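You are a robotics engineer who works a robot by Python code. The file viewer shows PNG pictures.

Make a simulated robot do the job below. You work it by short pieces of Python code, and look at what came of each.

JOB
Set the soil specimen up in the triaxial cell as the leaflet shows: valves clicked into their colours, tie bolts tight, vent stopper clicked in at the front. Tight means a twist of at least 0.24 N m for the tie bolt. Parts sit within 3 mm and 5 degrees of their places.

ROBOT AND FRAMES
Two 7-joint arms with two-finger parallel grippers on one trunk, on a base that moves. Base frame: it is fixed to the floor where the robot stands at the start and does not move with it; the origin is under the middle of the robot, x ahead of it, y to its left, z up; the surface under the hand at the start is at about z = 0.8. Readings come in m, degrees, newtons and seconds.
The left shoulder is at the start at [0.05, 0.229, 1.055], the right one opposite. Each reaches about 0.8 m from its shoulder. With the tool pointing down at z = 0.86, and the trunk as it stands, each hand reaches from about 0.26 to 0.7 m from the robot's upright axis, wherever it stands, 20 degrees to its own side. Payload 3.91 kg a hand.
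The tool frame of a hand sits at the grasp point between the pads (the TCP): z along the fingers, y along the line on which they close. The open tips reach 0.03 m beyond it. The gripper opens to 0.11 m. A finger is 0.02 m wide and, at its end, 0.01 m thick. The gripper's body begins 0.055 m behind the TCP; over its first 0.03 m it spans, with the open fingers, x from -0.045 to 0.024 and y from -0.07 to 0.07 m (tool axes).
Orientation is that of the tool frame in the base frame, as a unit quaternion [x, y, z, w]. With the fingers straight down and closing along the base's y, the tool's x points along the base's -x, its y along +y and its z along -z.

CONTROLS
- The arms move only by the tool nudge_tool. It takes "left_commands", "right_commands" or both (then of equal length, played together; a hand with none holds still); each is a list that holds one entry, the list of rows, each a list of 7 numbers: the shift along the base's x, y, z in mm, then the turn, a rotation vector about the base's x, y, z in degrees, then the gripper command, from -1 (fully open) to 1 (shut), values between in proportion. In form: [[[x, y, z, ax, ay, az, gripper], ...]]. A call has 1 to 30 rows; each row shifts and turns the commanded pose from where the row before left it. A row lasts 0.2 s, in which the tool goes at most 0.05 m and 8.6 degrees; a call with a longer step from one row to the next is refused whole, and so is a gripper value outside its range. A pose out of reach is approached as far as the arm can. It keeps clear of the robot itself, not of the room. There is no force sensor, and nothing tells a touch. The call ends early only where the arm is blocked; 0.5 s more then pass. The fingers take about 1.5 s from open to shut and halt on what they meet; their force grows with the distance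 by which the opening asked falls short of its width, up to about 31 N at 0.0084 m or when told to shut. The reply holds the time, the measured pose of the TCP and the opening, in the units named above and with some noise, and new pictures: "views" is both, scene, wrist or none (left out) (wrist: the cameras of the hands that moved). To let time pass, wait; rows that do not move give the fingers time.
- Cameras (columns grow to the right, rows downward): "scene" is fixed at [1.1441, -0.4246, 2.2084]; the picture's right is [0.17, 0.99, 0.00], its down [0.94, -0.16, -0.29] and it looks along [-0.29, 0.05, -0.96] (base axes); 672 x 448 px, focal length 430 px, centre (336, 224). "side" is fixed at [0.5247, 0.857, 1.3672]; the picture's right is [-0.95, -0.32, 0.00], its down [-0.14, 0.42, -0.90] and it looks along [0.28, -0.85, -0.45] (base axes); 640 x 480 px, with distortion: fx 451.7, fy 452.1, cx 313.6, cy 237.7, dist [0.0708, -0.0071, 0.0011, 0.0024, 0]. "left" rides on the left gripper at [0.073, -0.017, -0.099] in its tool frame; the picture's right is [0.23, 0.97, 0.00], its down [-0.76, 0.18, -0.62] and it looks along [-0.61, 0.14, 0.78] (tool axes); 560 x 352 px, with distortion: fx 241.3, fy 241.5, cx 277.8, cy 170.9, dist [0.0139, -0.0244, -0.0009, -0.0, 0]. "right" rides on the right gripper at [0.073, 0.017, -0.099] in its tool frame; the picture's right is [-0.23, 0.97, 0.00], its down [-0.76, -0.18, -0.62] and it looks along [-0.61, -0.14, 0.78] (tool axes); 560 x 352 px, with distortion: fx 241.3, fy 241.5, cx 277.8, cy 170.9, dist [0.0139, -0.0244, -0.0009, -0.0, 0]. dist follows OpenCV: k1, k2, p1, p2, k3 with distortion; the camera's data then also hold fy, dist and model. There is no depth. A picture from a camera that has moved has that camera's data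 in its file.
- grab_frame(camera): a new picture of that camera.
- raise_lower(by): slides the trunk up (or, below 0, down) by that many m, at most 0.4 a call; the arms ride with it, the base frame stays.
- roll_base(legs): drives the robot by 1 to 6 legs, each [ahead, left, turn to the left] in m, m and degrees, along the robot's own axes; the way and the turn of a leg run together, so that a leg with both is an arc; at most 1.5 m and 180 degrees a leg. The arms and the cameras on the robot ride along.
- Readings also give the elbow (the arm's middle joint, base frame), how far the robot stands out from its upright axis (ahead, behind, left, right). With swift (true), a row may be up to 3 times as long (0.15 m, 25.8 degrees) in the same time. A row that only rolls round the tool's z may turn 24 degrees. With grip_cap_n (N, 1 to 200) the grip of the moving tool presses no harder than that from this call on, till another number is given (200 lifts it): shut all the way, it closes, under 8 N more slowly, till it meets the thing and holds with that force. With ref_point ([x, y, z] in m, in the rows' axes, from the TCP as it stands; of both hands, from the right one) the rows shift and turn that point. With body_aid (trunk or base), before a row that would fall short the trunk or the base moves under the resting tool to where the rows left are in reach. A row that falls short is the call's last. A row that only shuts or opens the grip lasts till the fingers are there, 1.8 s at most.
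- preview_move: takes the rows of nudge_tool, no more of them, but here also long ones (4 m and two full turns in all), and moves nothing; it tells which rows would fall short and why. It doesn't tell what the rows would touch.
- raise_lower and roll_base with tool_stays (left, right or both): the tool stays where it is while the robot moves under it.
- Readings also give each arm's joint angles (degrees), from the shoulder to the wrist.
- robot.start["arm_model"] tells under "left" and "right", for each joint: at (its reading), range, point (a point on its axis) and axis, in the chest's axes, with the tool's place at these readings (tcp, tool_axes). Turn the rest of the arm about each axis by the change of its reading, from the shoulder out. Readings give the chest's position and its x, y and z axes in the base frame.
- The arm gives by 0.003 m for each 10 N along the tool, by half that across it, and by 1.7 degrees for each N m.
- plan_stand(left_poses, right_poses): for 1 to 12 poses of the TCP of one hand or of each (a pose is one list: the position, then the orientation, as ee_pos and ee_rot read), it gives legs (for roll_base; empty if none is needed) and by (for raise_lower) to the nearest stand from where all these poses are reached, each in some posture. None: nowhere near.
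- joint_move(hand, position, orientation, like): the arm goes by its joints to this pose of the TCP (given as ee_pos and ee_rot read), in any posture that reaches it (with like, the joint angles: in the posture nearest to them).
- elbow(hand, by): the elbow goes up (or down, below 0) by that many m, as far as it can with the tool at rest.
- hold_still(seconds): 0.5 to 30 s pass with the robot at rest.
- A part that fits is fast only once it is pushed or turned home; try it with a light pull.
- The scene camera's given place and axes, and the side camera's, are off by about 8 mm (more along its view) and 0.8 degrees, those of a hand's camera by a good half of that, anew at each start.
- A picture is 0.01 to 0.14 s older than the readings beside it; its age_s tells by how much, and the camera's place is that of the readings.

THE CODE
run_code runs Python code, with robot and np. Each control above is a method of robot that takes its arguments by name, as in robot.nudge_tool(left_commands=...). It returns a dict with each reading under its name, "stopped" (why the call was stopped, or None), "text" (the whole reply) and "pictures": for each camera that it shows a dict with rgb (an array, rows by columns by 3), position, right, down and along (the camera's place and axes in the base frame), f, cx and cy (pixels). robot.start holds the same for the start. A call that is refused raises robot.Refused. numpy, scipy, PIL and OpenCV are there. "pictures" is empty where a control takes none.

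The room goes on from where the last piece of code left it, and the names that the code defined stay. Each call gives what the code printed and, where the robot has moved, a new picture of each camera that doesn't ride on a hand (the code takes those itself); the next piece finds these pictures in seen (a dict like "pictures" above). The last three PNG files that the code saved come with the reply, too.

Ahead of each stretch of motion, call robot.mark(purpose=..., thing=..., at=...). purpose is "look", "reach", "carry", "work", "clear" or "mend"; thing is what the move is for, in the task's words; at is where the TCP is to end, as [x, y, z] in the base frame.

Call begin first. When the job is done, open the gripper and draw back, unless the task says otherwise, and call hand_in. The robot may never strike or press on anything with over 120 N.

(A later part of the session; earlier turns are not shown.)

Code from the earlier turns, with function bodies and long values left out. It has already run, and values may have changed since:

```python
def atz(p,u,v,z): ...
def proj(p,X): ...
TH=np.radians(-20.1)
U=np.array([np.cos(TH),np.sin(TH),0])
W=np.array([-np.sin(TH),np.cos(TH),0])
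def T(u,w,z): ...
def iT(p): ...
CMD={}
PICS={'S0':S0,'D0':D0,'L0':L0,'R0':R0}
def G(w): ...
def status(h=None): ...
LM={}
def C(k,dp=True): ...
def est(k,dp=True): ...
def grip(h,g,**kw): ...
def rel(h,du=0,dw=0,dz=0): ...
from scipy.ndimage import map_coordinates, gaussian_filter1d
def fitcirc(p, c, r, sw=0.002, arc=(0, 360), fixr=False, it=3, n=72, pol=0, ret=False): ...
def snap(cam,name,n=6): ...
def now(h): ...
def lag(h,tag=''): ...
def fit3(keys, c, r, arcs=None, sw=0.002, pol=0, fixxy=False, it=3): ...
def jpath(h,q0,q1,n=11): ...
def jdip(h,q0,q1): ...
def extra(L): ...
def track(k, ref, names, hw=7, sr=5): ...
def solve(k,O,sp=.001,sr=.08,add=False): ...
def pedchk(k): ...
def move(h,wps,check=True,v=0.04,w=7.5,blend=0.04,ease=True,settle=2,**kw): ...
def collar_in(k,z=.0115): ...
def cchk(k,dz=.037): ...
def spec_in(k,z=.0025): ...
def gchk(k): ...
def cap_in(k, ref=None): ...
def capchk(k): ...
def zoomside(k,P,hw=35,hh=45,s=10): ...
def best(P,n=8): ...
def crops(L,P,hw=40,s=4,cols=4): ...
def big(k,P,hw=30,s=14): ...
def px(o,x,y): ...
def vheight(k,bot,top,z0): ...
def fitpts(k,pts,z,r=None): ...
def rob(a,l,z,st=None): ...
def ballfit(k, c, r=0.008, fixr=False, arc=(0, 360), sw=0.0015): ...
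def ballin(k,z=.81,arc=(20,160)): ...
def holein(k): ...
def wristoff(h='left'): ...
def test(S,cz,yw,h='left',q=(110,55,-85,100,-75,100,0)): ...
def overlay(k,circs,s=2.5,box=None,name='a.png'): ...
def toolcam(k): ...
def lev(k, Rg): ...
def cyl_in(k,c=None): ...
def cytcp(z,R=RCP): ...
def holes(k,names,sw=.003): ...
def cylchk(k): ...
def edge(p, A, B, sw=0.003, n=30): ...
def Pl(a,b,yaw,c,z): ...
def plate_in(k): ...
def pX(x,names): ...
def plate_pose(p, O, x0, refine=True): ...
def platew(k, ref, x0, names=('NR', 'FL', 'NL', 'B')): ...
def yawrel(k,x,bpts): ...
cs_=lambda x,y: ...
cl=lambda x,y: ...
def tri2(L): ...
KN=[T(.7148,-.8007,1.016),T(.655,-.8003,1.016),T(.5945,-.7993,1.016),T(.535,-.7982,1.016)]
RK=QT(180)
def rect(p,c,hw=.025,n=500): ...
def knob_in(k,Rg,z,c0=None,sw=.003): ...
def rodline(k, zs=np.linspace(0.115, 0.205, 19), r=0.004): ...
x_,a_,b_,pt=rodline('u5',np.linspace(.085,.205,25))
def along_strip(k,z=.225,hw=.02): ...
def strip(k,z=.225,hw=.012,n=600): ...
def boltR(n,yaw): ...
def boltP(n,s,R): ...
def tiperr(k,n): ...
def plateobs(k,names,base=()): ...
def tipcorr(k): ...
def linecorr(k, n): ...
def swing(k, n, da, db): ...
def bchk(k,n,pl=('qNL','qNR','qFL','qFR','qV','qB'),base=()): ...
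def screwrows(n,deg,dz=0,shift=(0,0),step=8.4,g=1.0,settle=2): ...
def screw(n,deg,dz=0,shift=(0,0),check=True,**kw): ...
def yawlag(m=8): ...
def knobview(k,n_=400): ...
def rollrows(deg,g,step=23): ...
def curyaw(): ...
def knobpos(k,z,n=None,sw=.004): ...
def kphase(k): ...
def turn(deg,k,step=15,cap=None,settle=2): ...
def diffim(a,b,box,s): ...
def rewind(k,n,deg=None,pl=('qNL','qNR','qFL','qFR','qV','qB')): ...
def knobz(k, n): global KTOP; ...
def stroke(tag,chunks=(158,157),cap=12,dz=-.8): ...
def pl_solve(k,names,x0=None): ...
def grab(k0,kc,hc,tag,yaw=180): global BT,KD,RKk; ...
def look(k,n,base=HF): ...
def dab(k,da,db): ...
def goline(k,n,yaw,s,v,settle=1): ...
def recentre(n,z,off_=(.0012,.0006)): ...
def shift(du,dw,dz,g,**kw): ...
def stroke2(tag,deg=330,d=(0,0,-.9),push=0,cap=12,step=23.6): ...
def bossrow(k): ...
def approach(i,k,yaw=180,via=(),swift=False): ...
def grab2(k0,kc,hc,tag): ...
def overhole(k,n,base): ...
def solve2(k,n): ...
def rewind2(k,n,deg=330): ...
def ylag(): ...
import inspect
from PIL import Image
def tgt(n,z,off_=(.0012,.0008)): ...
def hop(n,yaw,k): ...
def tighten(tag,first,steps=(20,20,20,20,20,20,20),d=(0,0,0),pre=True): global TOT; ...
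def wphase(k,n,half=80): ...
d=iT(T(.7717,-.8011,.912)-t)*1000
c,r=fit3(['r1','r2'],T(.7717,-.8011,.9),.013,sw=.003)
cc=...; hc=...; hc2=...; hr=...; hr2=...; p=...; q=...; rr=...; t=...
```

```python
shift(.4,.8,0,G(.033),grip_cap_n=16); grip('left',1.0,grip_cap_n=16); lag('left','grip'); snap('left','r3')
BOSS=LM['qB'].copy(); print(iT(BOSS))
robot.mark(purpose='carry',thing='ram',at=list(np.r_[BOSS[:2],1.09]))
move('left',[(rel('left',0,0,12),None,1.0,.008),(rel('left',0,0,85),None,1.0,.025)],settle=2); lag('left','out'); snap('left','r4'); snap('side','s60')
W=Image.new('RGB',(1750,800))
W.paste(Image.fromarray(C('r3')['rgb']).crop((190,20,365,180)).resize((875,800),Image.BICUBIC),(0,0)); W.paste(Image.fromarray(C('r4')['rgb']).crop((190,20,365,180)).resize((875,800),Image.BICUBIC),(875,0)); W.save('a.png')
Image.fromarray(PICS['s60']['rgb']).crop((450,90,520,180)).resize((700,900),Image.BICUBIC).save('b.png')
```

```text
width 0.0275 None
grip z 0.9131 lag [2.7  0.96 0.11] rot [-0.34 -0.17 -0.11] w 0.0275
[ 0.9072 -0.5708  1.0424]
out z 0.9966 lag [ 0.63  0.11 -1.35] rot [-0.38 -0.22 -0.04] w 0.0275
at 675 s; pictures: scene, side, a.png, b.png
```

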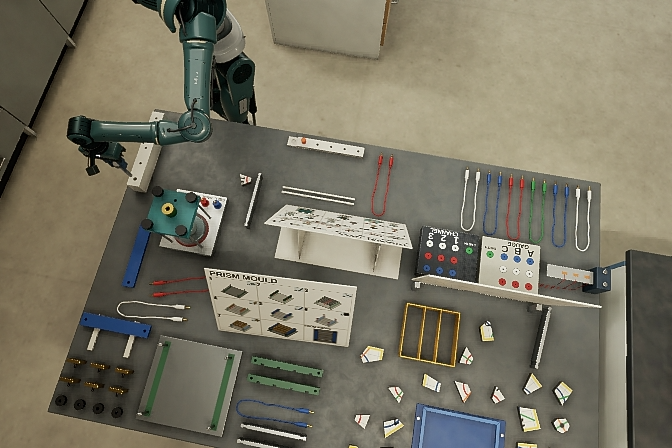

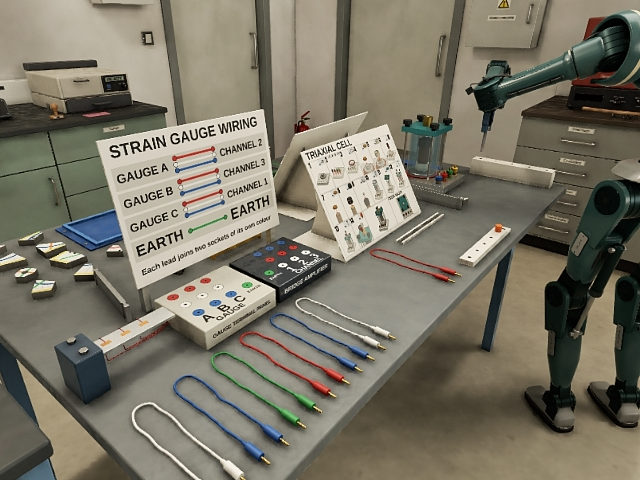

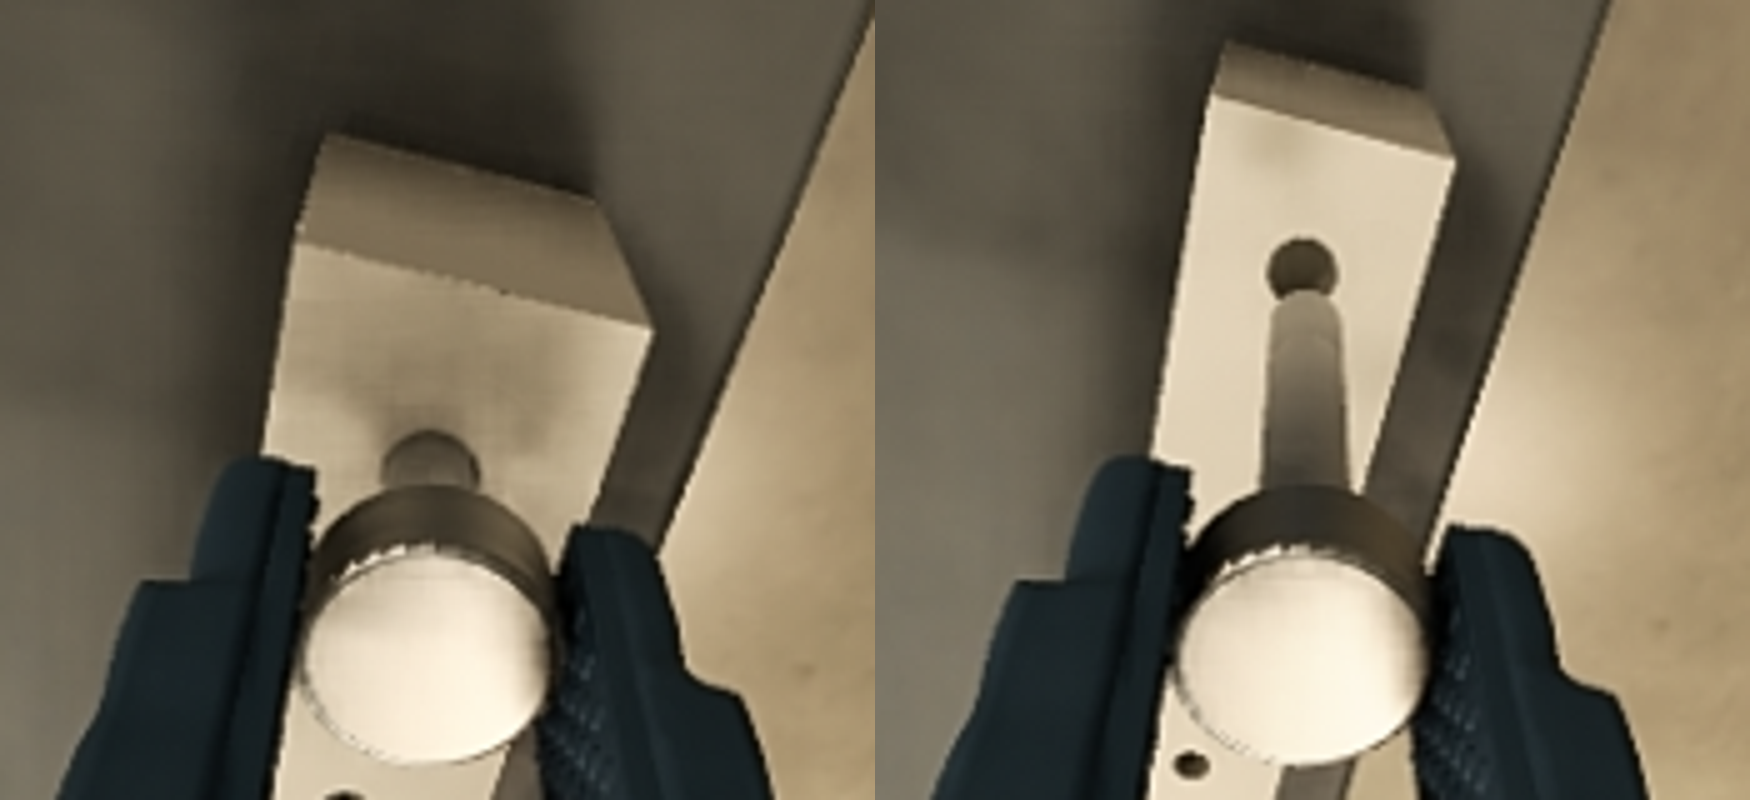

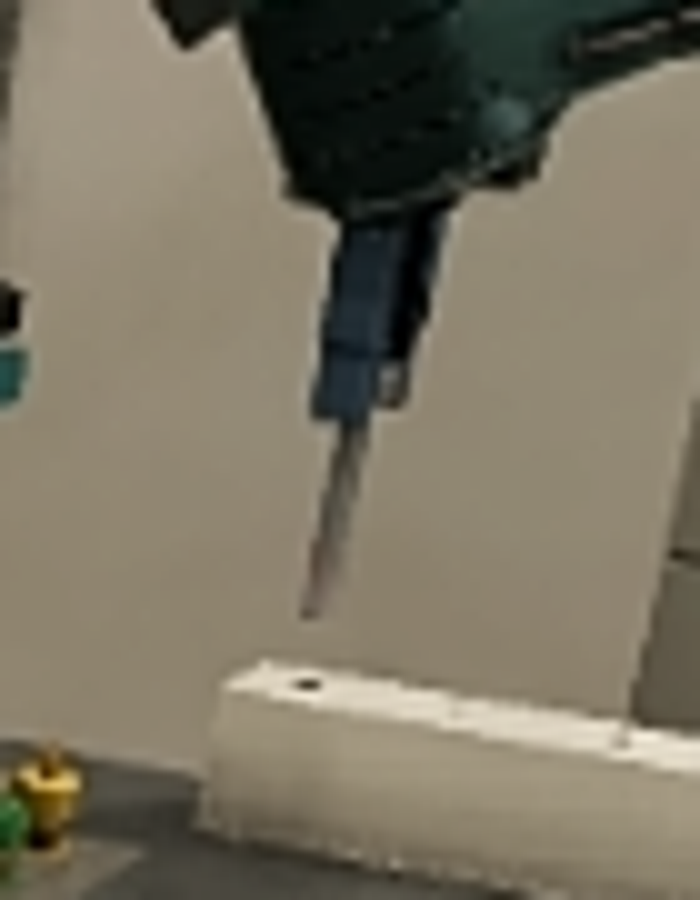

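```python
p=lev('r3',RK)
hc,hr,q=fitcirc(p,[0,0,-.0535],.0067,sw=.003,arc=(-70,70),pol=1,fixr=True); print('r3 hole in hand',iT(hc)*1000,q)
for k in ['r3','r4']:
    p=lev(k,RK)
    for z in (-.022,-.024):
        cc,rr,q=fitcirc(p,[0,0,z],.014,sw=.003,arc=(-60,60),fixr=True); print(k,'rim',z,iT(cc)*1000,q)
    for z in (-.010,-.012):
        cc,rr,q=fitcirc(p,[0,0,z],.0128,sw=.003); print(k,'top',z,iT(cc)*1000,rr,q)
def shaft(k,zs=np.linspace(.055,.10,10)):
    p,m,M=toolcam(k); p.update(position=m,right=M[:,0],down=M[:,1],along=M[:,2]); img=p['rgb'].astype(float); out=[]
    for z in zs:
        s_=np.linspace(-.012,.012,121); uv=proj(p,np.array([0,0,z])+s_[:,None]*b_); pr=np.stack([map_coordinates(img[...,i],[uv[:,1],uv[:,0]],order=3,mode='nearest') for i in range(3)],-1)
        g=np.linalg.norm(gaussian_filter1d(pr,1.5,axis=0,order=1),axis=-1); bst=max(((min(g[i],g[j])+.3*(g[i]+g[j]),i,j) for i in range(3,60) for j in range(i+52,min(i+70,118))))
        out.append((z,(s_[bst[1]]+s_[bst[2]])/2,s_[bst[2]]-s_[bst[1]]))
    print((np.array(out)*1000).round(1).T)
shaft('r4'); print(a_,b_)
W=Image.new('RGB',(1800,600)); [W.paste(strip('r4',z,hw=.012),(600*i,0)) for i,z in enumerate((.104,.108,.112))]; W.save('a.png')
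```

```text
Traceback (most recent call last):
  File "code226", line 2, in <module>
    hc,hr,q=fitcirc(p,[0,0,-.0535],.0067,sw=.003,arc=(-70,70),pol=1,fixr=True); print('r3 hole in hand',iT(hc)*1000,q)
                                                                                                        ~~^^^^
  File "code4", line 21, in iT
    def iT(p): return np.array([np.dot(p,U),np.dot(p,W),p[2]])
                                            ~~~~~~^^^^^
ValueError: shapes (3,) and (800,1750,3) not aligned: 3 (dim 0) != 1750 (dim 1)
at 675 s; pictures: none, as the robot has not moved
```

```python
W=np.cross([0,0,1.],U); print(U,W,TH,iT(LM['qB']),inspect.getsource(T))
p=lev('r3',RK)
hc,hr,q=fitcirc(p,[0,0,-.0535],.0067,sw=.003,arc=(-70,70),pol=1,fixr=True); print('r3 hole in hand',iT(hc)*1000,q)
for k in ['r3','r4']:
    p=lev(k,RK)
    for z in (-.022,-.024):
        cc,rr,q=fitcirc(p,[0,0,z],.014,sw=.003,arc=(-60,60),fixr=True); print(k,'rim',z,iT(cc)*1000,q)
    for z in (-.010,-.012):
        cc,rr,q=fitcirc(p,[0,0,z],.0128,sw=.003); print(k,'top',z,iT(cc)*1000,rr,q)
def shaft(k,zs=np.linspace(.055,.10,10)):
    p,m,M=toolcam(k); p.update(position=m,right=M[:,0],down=M[:,1],along=M[:,2]); img=p['rgb'].astype(float); out=[]
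    for z in zs:
        s_=np.linspace(-.012,.012,121); uv=proj(p,np.array([0,0,z])+s_[:,None]*b_); pr=np.stack([map_coordinates(img[...,i],[uv[:,1],uv[:,0]],order=3,mode='nearest') for i in range(3)],-1)
        g=np.linalg.norm(gaussian_filter1d(pr,1.5,axis=0,order=1),axis=-1); bst=max(((min(g[i],g[j])+.3*(g[i]+g[j]),i,j) for i in range(3,60) for j in range(i+52,min(i+70,118))))
        out.append((z,(s_[bst[1]]+s_[bst[2]])/2,s_[bst[2]]-s_[bst[1]]))
    print((np.array(out)*1000).round(1).T)
shaft('r4'); print(a_,b_)
def hcat(ims,name='a.png'):
    o=Image.new('RGB',(sum(i.size[0] for i in ims),max(i.size[1] for i in ims))); x=0
    for i in ims: o.paste(i,(x,0)); x+=i.size[0]
    o.save(name)
hcat([strip('r4',z,hw=.012) for z in (.104,.108,.112)])
```

```text
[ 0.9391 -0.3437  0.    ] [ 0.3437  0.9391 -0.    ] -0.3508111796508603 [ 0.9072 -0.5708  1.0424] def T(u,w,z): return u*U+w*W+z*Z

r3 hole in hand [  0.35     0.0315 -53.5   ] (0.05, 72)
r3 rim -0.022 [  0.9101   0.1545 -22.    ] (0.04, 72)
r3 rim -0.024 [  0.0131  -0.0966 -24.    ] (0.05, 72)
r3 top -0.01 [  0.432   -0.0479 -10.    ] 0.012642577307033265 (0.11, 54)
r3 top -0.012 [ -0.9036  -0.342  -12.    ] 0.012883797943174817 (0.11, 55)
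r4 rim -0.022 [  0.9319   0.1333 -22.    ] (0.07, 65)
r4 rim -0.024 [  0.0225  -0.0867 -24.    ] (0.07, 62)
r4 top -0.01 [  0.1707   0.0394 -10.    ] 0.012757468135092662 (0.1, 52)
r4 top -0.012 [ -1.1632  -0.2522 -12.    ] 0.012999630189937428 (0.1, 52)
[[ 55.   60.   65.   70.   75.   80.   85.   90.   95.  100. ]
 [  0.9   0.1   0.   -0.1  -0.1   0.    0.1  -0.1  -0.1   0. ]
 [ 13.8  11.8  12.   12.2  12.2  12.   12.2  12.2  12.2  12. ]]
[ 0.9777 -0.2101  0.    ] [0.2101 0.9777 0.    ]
at 675 s; pictures: a.png
```

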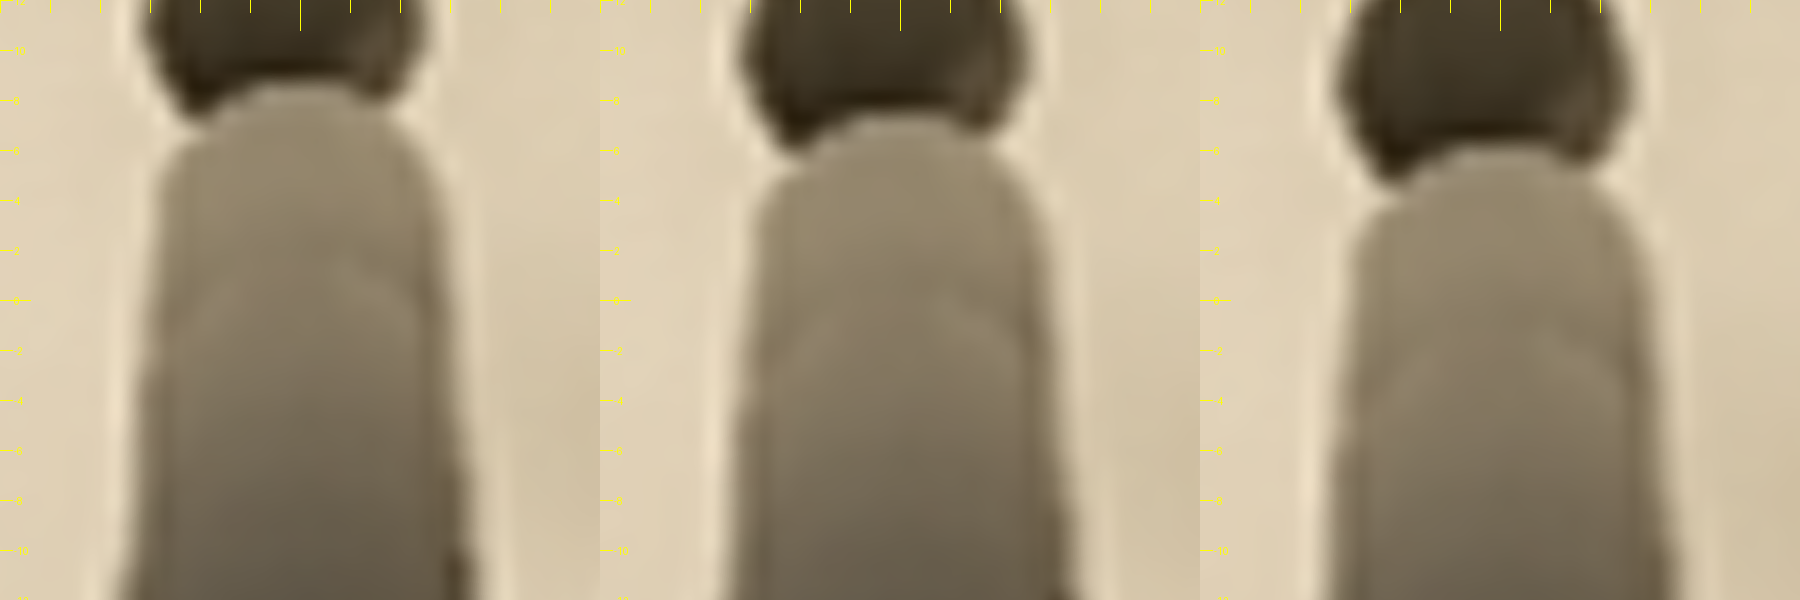

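```python
B0=np.r_[(BOSS-T(.0012,.0008,0))[:2],0]
wps=[(T(.785,-.77,1.11),None,1.0),(T(.84,-.675,1.18),None,1.0),(B0+[0,0,1.185],None,1.0,.035),(B0+[0,0,1.164],None,1.0,.015)]
move('left',wps,settle=3); status(); snap('left','r5')
k='r5'; t,R=est(k); p=C(k); print(iT(t), 'tilt',iT(R.apply([0,0,1]))*1000)
Image.fromarray(p['rgb']).crop((190,20,365,180)).resize((1050,960),Image.BICUBIC).save('a.png')
```

```text
left T [ 0.9068 -0.57    1.1644] meas-cmd mm [0.8 1.7 0.4] rot [-0.32 -0.17 -0.05] w 0.0275 q [ 74.  76. -54.  75. -99. 108.  41.] elb [ 0.68 -0.39  1.26]
right T [ 0.3127 -1.0837  1.2467] meas-cmd mm [-1.1  1.1 -0.3] rot [ 0.    0.   -0.11] w 0.0319 q [116.  57. -88. 118. -66. 104.  20.] elb [ 0.03 -1.17  1.36]
t 678.4 base [ 0.2102 -0.6759] -44.0 chest z 1.2748 stopped None
[ 0.9073 -0.5703  1.1637] tilt [   2.2094   -6.093  -999.979 ]
at 678 s; pictures: scene, side, a.png
```

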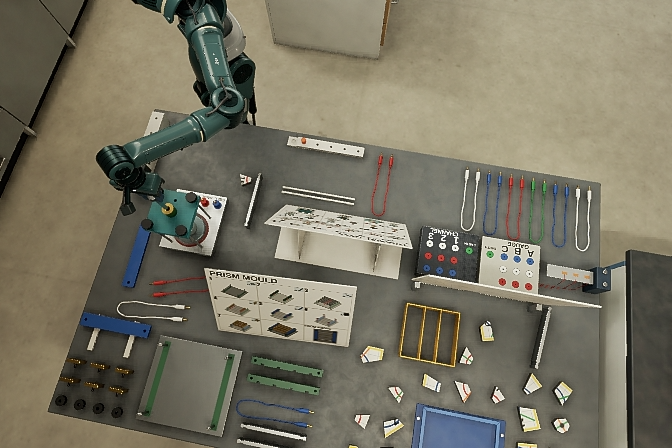

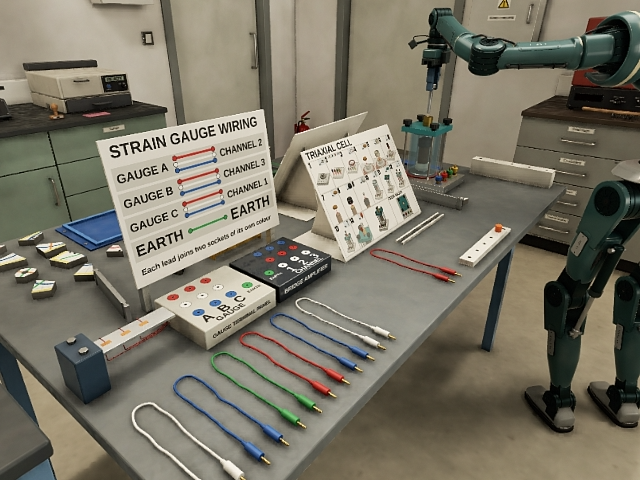

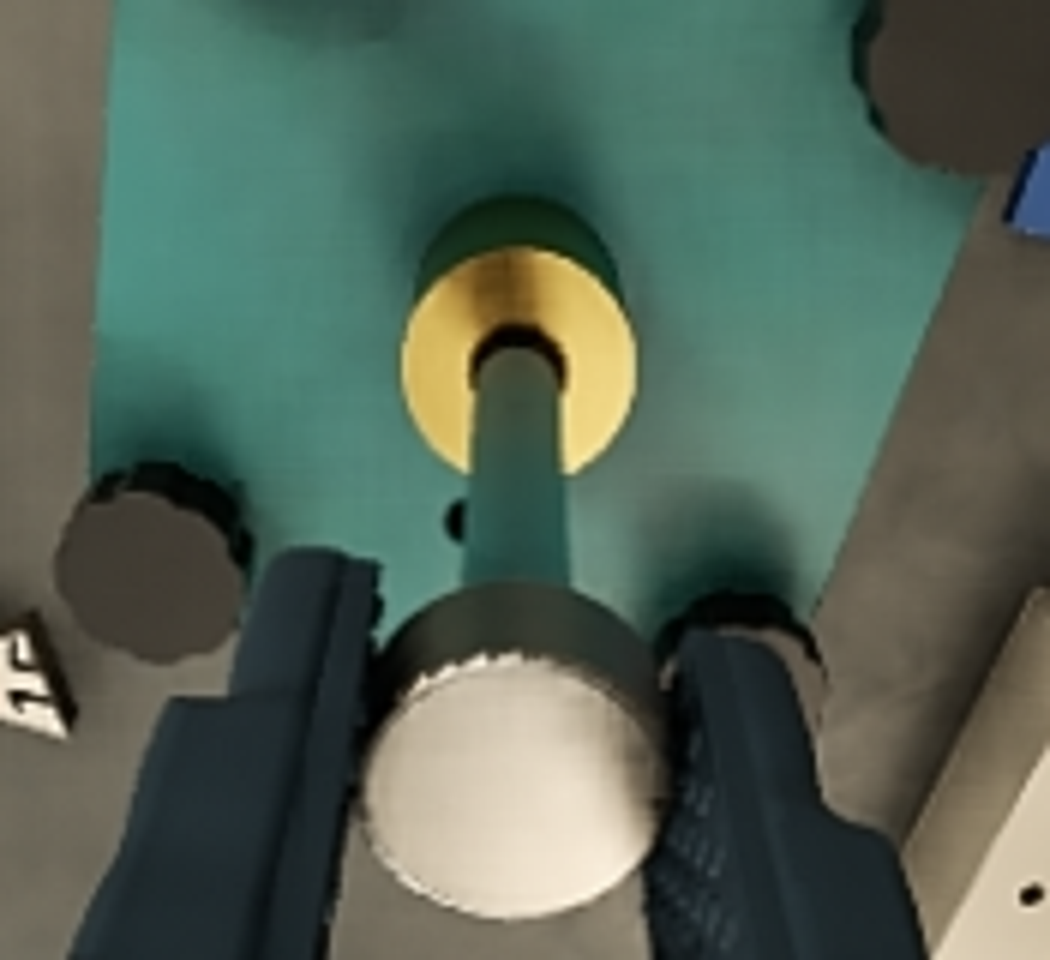

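```python
k='r5'; p=lev(k,RK); t,R=est(k); z=1.0424-t[2]
cc,rr,q=fitcirc(p,[0,0,z],.017,sw=.003,arc=(-150,150),pol=-1); print('boss',iT(cc)*1000,rr,q)
c2,r2,q=fitcirc(p,cc,.007,sw=.002,arc=(-100,100),pol=1); print('bore',iT(c2)*1000,r2,q)
shaft(k)
hcat([strip(k,z,hw=.012) for z in (.112,-z)])
```

```text
boss [  -0.2299   -0.2991 -121.3429] 0.017066672144737328 (0.07, 70)
bore [  -0.5095   -0.1388 -121.3429] 0.007259670077065781 (0.07, 69)
[[ 55.   60.   65.   70.   75.   80.   85.   90.   95.  100. ]
 [  0.    0.1  -0.9  -1.1  -0.7   0.    0.   -0.1  -0.1   0. ]
 [ 12.   11.8  13.8  13.8  13.4  12.   12.   12.2  12.2  12. ]]
at 678 s; pictures: a.png
```

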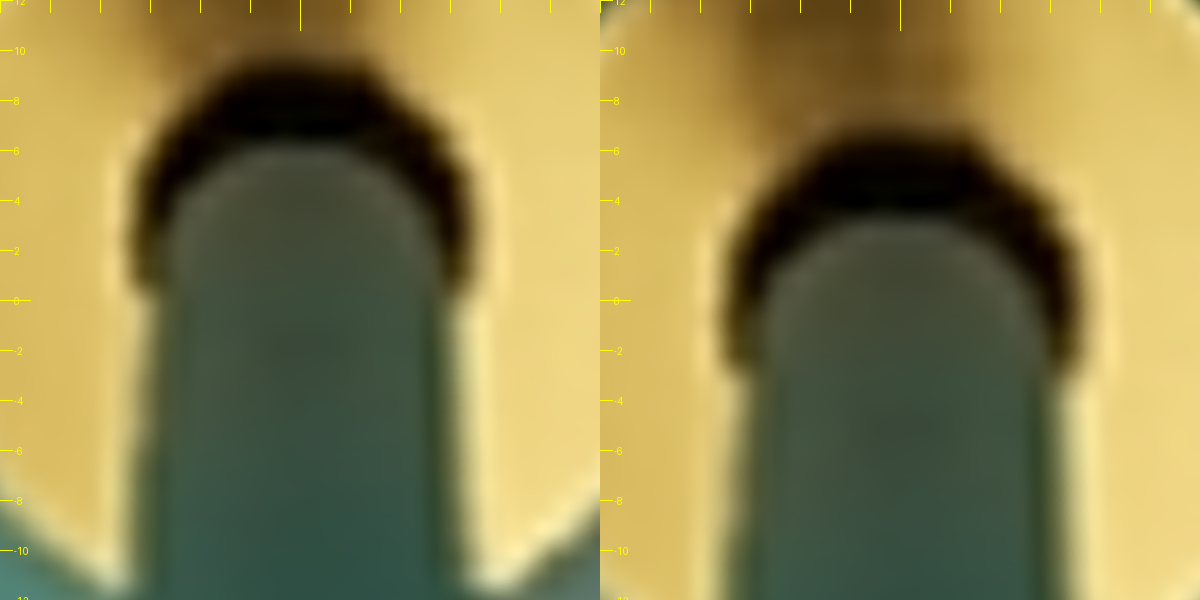

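```python
move('left',[(rel('left',-.5,-.2,-6),None,1.0,.006),(rel('left',-.5,-.2,-24),None,1.0,.006)],settle=2); lag('left','in'); snap('left','r6')
def headz(k):
    p=lev(k,RK); cc,rr,q=fitcirc(p,[0,0,-.023],.014,sw=.003,arc=(-60,60),fixr=True); print('  head rim in hand',(iT(cc)*1000).round(2),q)
headz('r5'); headz('r6')
hcat([Image.fromarray(C(k)['rgb']).crop((210,40,345,180)).resize((810,840),Image.BICUBIC) for k in ('r5','r6')])
```

```text
in z 1.1396 lag [ 2.3   1.54 -0.37] rot [-0.36 -0.06  0.02] w 0.0275
  head rim in hand [  0.54   0.01 -23.  ] (0.06, 65)
  head rim in hand [  0.54  -0.01 -23.  ] (0.05, 65)
at 680 s; pictures: scene, side, a.png
```

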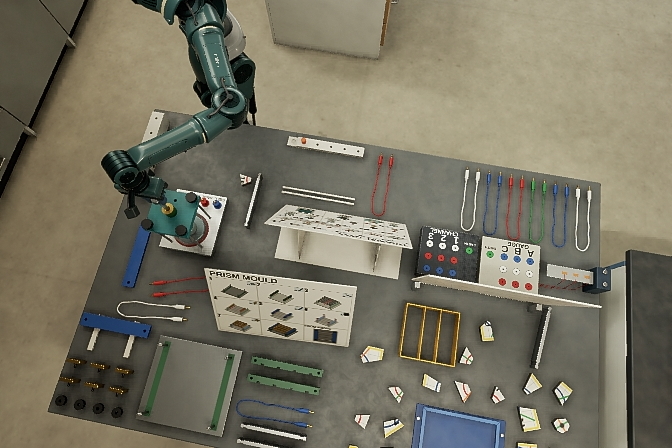

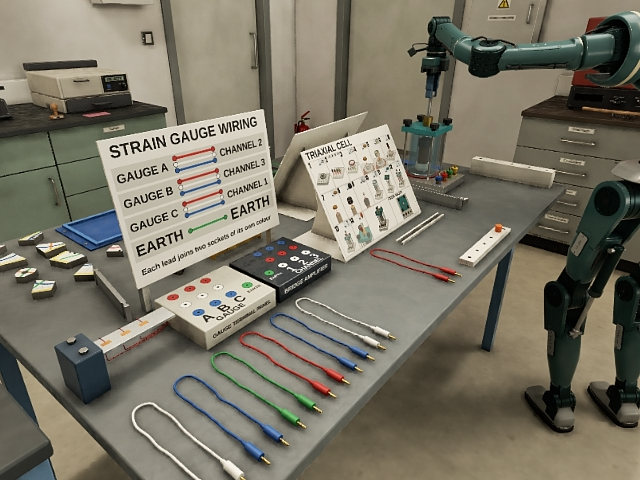

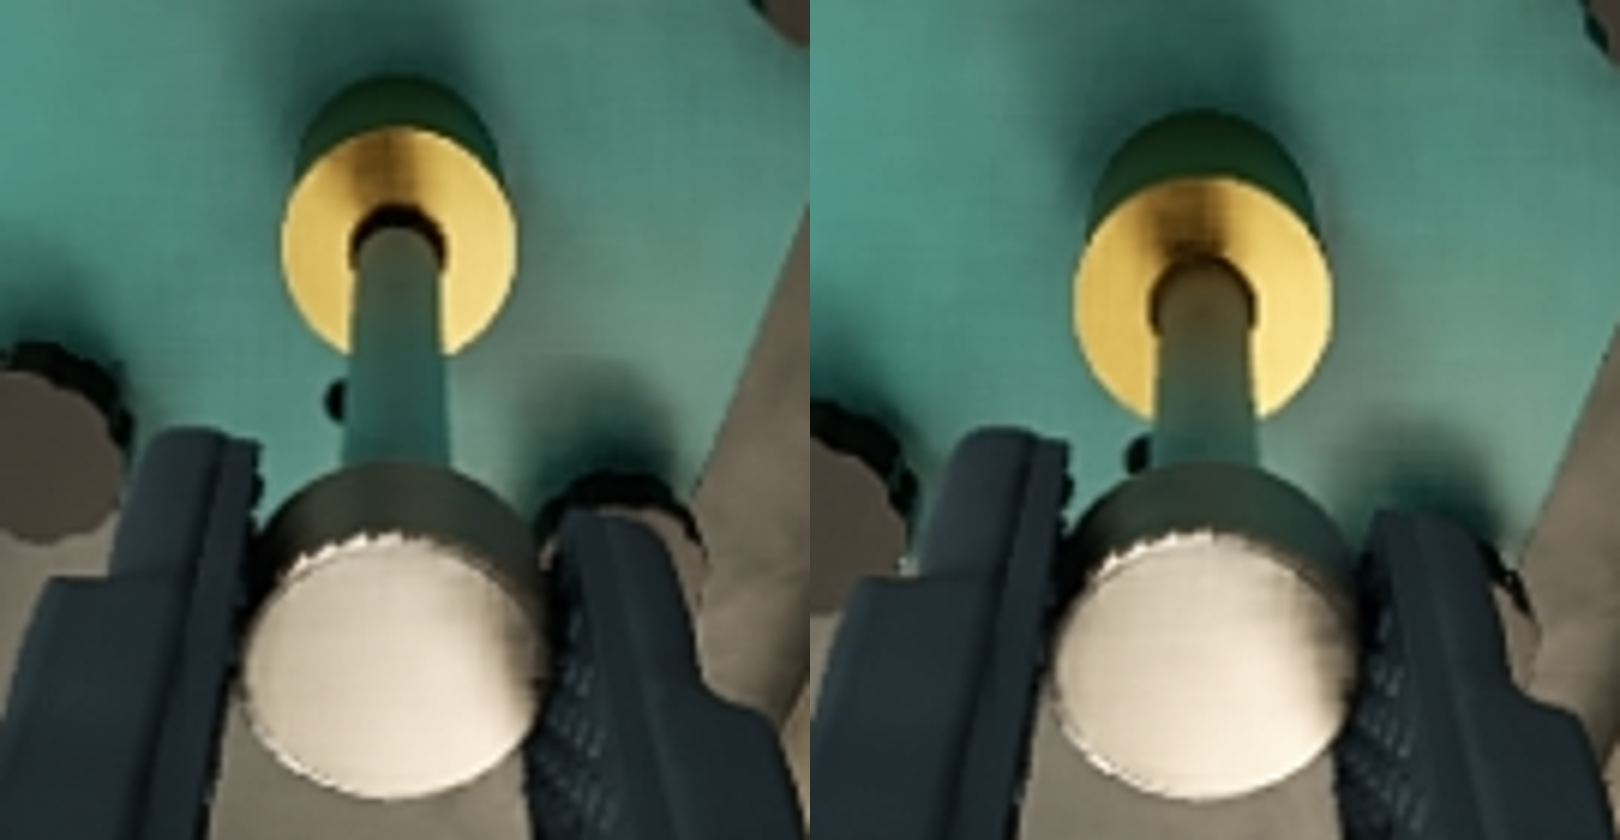

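```python
def bossz(k):
    p=lev(k,RK); t,R=est(k); z=1.0424-t[2]; o=np.array(p['position'])
    cc,rr,q=fitcirc(p,[0,0,z],.017,sw=.004,arc=(-80,80),pol=-1,fixr=True); cc,rr,q=fitcirc(p,cc,.017,sw=.002,arc=(-100,100),pol=-1)
    a=o*[1,1,0]; D=np.linalg.norm(a); a/=D; z2=o[2]-(o[2]-z)*(D-.0003)/((o-cc)@a)
    print('  boss',(iT(cc)*1000).round(2),'r %.2f'%(rr*1000),q,'tcp z by bearing %.4f'%(1.0424-z2),'cmd %.4f'%CMD['left'][0][2]); return 1.0424-z2
bossz('r6')
move('left',[(rel('left',0,0,-36),None,1.0,.012),(rel('left',0,0,-44),None,1.0,.005)],settle=2); lag('left'); snap('left','r7'); headz('r7'); z0=bossz('r7')
for i in range(4):
    move('left',[(rel('left',0,0,-2.5),None,1.0,.0025)],settle=2); e=lag('left'); k='r8%d'%i; snap('left',k); headz(k); z1=bossz(k)
    if z0-z1<.0012 or e[2]>1.3: break
    z0=z1
hcat([Image.fromarray(C(k)['rgb']).crop((210,40,345,180)).resize((810,840),Image.BICUBIC) for k in ('r7',k)])
```

```text
boss [ -0.1    0.49 -97.23] r 17.18 (0.06, 72) tcp z by bearing 1.1388 cmd 1.1400
 z 1.0947 lag [ 1.43  1.3  -1.31] rot [-0.29 -0.16 -0.07] w 0.0275
  head rim in hand [  0.53   0.12 -23.  ] (0.1, 60)
  boss [  0.56   0.74 -52.29] r 16.92 (0.07, 67) tcp z by bearing 1.0955 cmd 1.0960
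 z 1.0929 lag [ 1.65  0.36 -0.57] rot [-0.36 -0.22 -0.22] w 0.0275
  head rim in hand [  0.63   0.18 -23.  ] (0.13, 60)
  boss [  0.13   0.61 -50.53] r 17.01 (0.08, 60) tcp z by bearing 1.0928 cmd 1.0935
 z 1.0906 lag [ 2.12  1.1  -0.36] rot [-0.26 -0.19 -0.1 ] w 0.0275
  head rim in hand [  0.61   0.18 -23.  ] (0.09, 64)
  boss [  0.     0.48 -48.24] r 17.00 (0.13, 43) tcp z by bearing 1.0903 cmd 1.0910
 z 1.0874 lag [ 1.14  1.67 -1.06] rot [-0.39 -0.22 -0.1 ] w 0.0275
  head rim in hand [  0.62   0.14 -23.  ] (0.09, 67)
  boss [  0.43   1.02 -45.04] r 17.19 (0.23, 34) tcp z by bearing 1.0881 cmd 1.0885
 z 1.0856 lag [ 1.19  1.26 -0.4 ] rot [-0.38 -0.17  0.  ] w 0.0275
  head rim in hand [  0.65   0.12 -23.  ] (0.13, 63)
  boss [  0.65   1.42 -43.2 ] r 16.80 (0.25, 32) tcp z by bearing 1.0868 cmd 1.0860
at 685 s; pictures: scene, side, a.png
```

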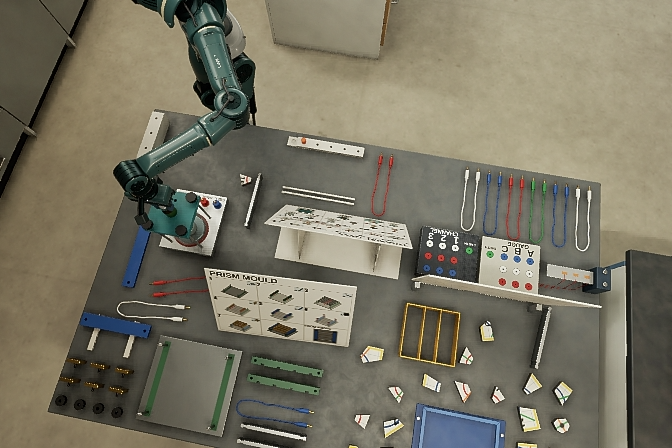

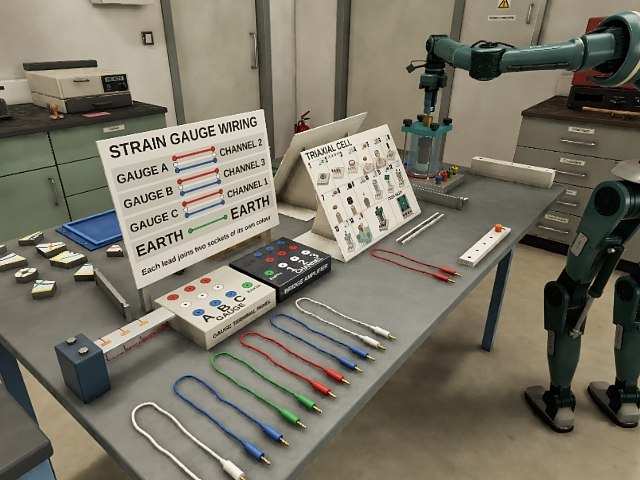

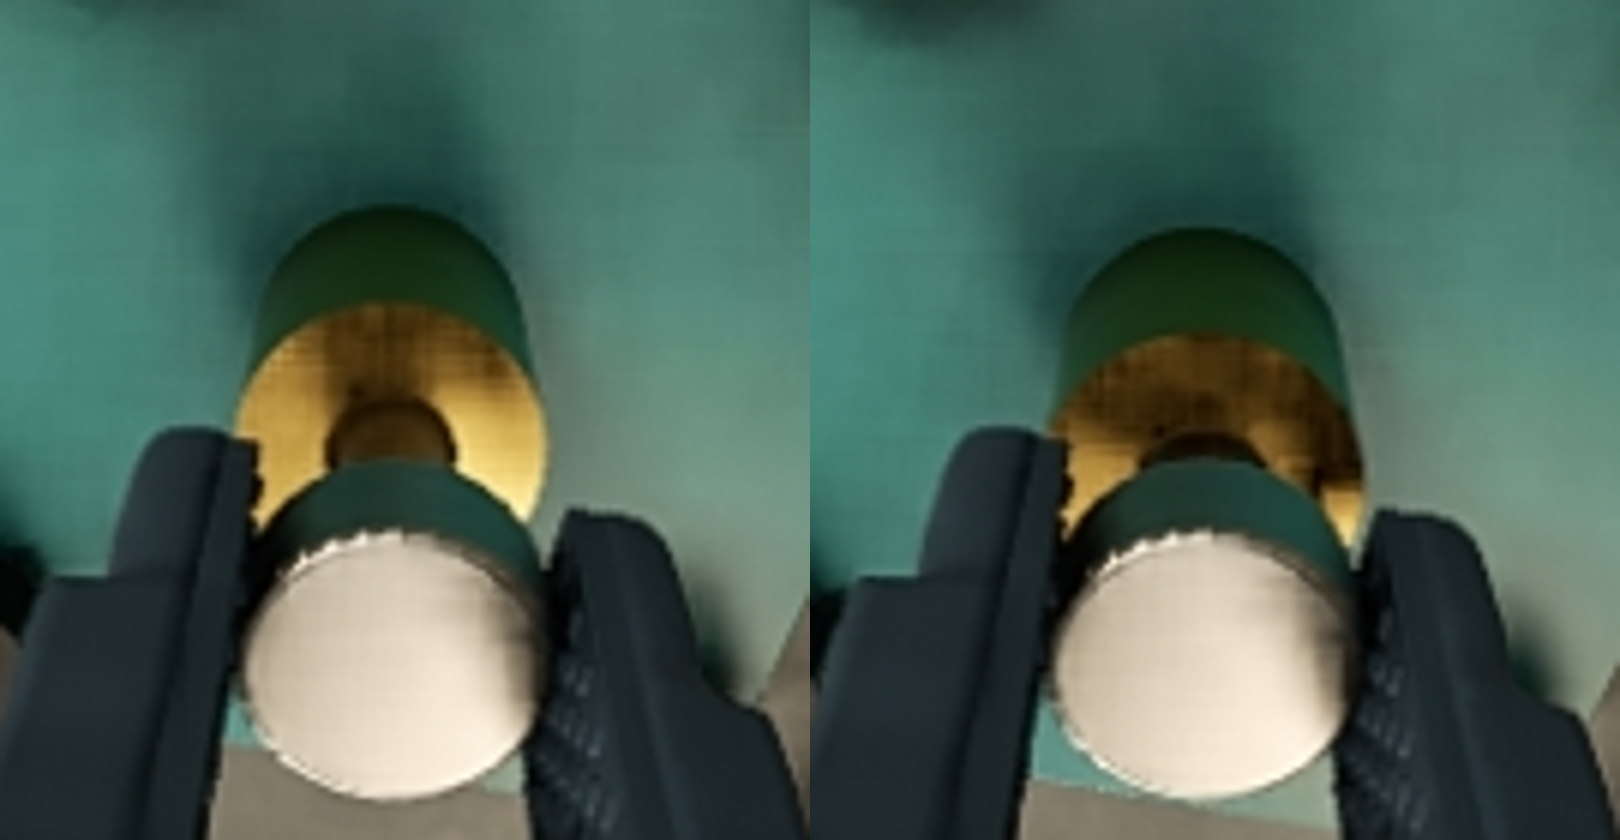

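```python
def footz(k):
    p=lev(k,RK); t,R=est(k); z=1.0105-t[2]; o=np.array(p['position'])
    cc,rr,q=fitcirc(p,[0,0,z],.017,sw=.003,arc=(-60,60),pol=1,fixr=True)
    a=o*[1,1,0]; D=np.linalg.norm(a); a/=D; z2=o[2]-(o[2]-z)*(D-.0003)/((o-cc)@a)
    z=1.0424-t[2]; c3,rr,q3=fitcirc(p,[0,0,z],.017,sw=.0025,arc=(-50,50),fixr=True); z3=o[2]-(o[2]-z)*(D-.0003)/((o-c3)@a)
    print(k,'foot',q,'tcp z %.4f'%(1.0105-z2),'top',q3,'%.4f'%(1.0424-z3),'read %.4f'%t[2])
for k in ['r6','r7','r80','r81','r82','r83']: footz(k)
snap('side','s61')
hcat([Image.fromarray(PICS[k]['rgb']).crop((395,90,465,190)).resize((700,1000),Image.BICUBIC) for k in ('s60','s61')])
Image.fromarray(C('r83')['rgb']).resize((1120,704),Image.LANCZOS).save('b.png')
```

```text
r6 foot (0.08, 70) tcp z 1.1393 top (0.06, 72) 1.1392 read 1.1396
r7 foot (0.09, 72) tcp z 1.0954 top (0.08, 65) 1.0954 read 1.0947
r80 foot (0.08, 72) tcp z 1.0929 top (0.14, 55) 1.0929 read 1.0929
r81 foot (0.06, 72) tcp z 1.0902 top (0.12, 49) 1.0906 read 1.0906
r82 foot (0.05, 72) tcp z 1.0891 top (0.11, 54) 1.0891 read 1.0874
r83 foot (0.06, 72) tcp z 1.0869 top (0.12, 56) 1.0869 read 1.0856
at 685 s; pictures: a.png, b.png
```

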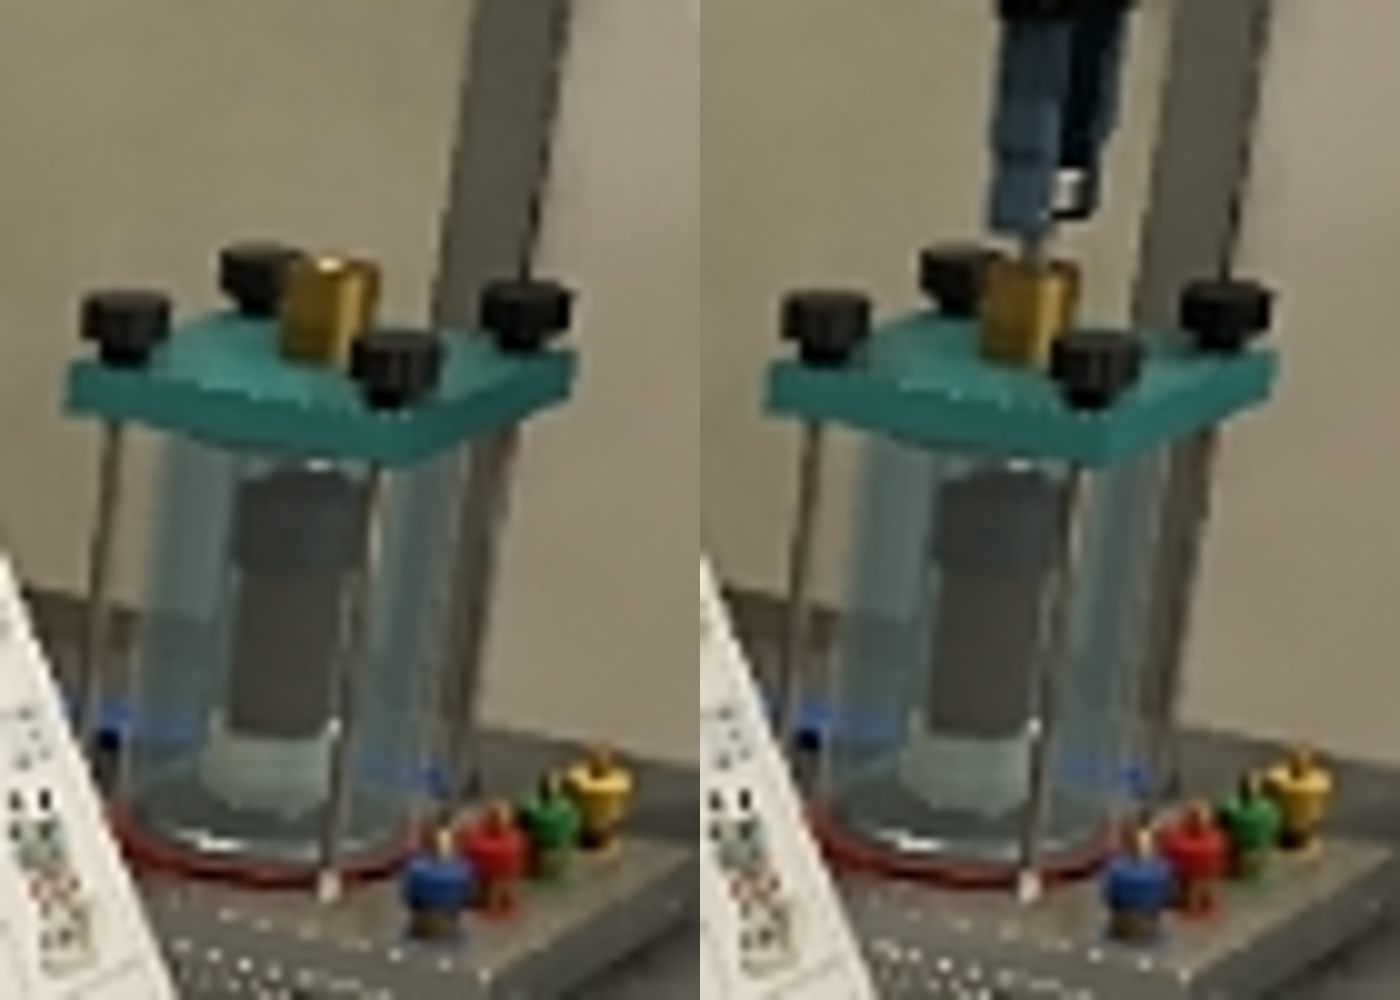

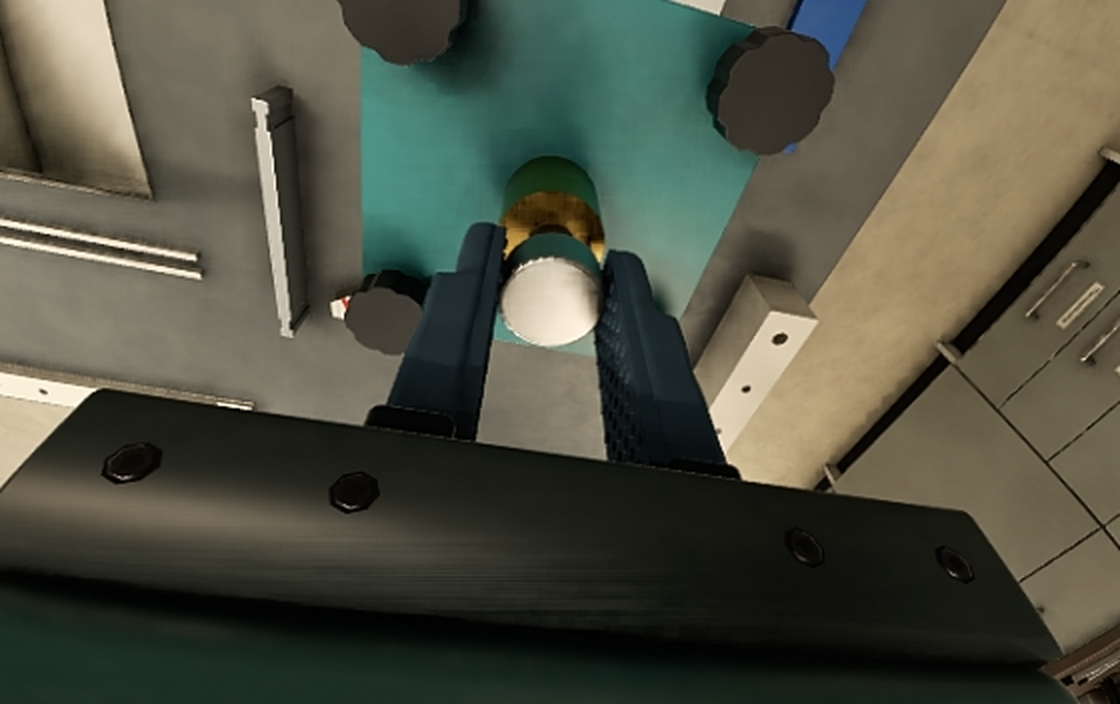

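```python
for i in range(3):
    move('left',[(rel('left',0,0,-2.2),None,1.0,.0025)],settle=2); e=lag('left'); k='r9%d'%i; snap('left',k); headz(k); footz(k)
    zz=np.mean([now('left')[0][2]]); 
    if e[2]>.7: break
```

```text
z 1.0850 lag [1.04 1.23 1.18] rot [-0.38 -0.26  0.02] w 0.0275
  head rim in hand [  0.7    0.05 -23.  ] (0.14, 57)
r90 foot (0.05, 72) tcp z 1.0864 top (0.09, 56) 1.0866 read 1.0850
at 685 s; pictures: scene, side
```

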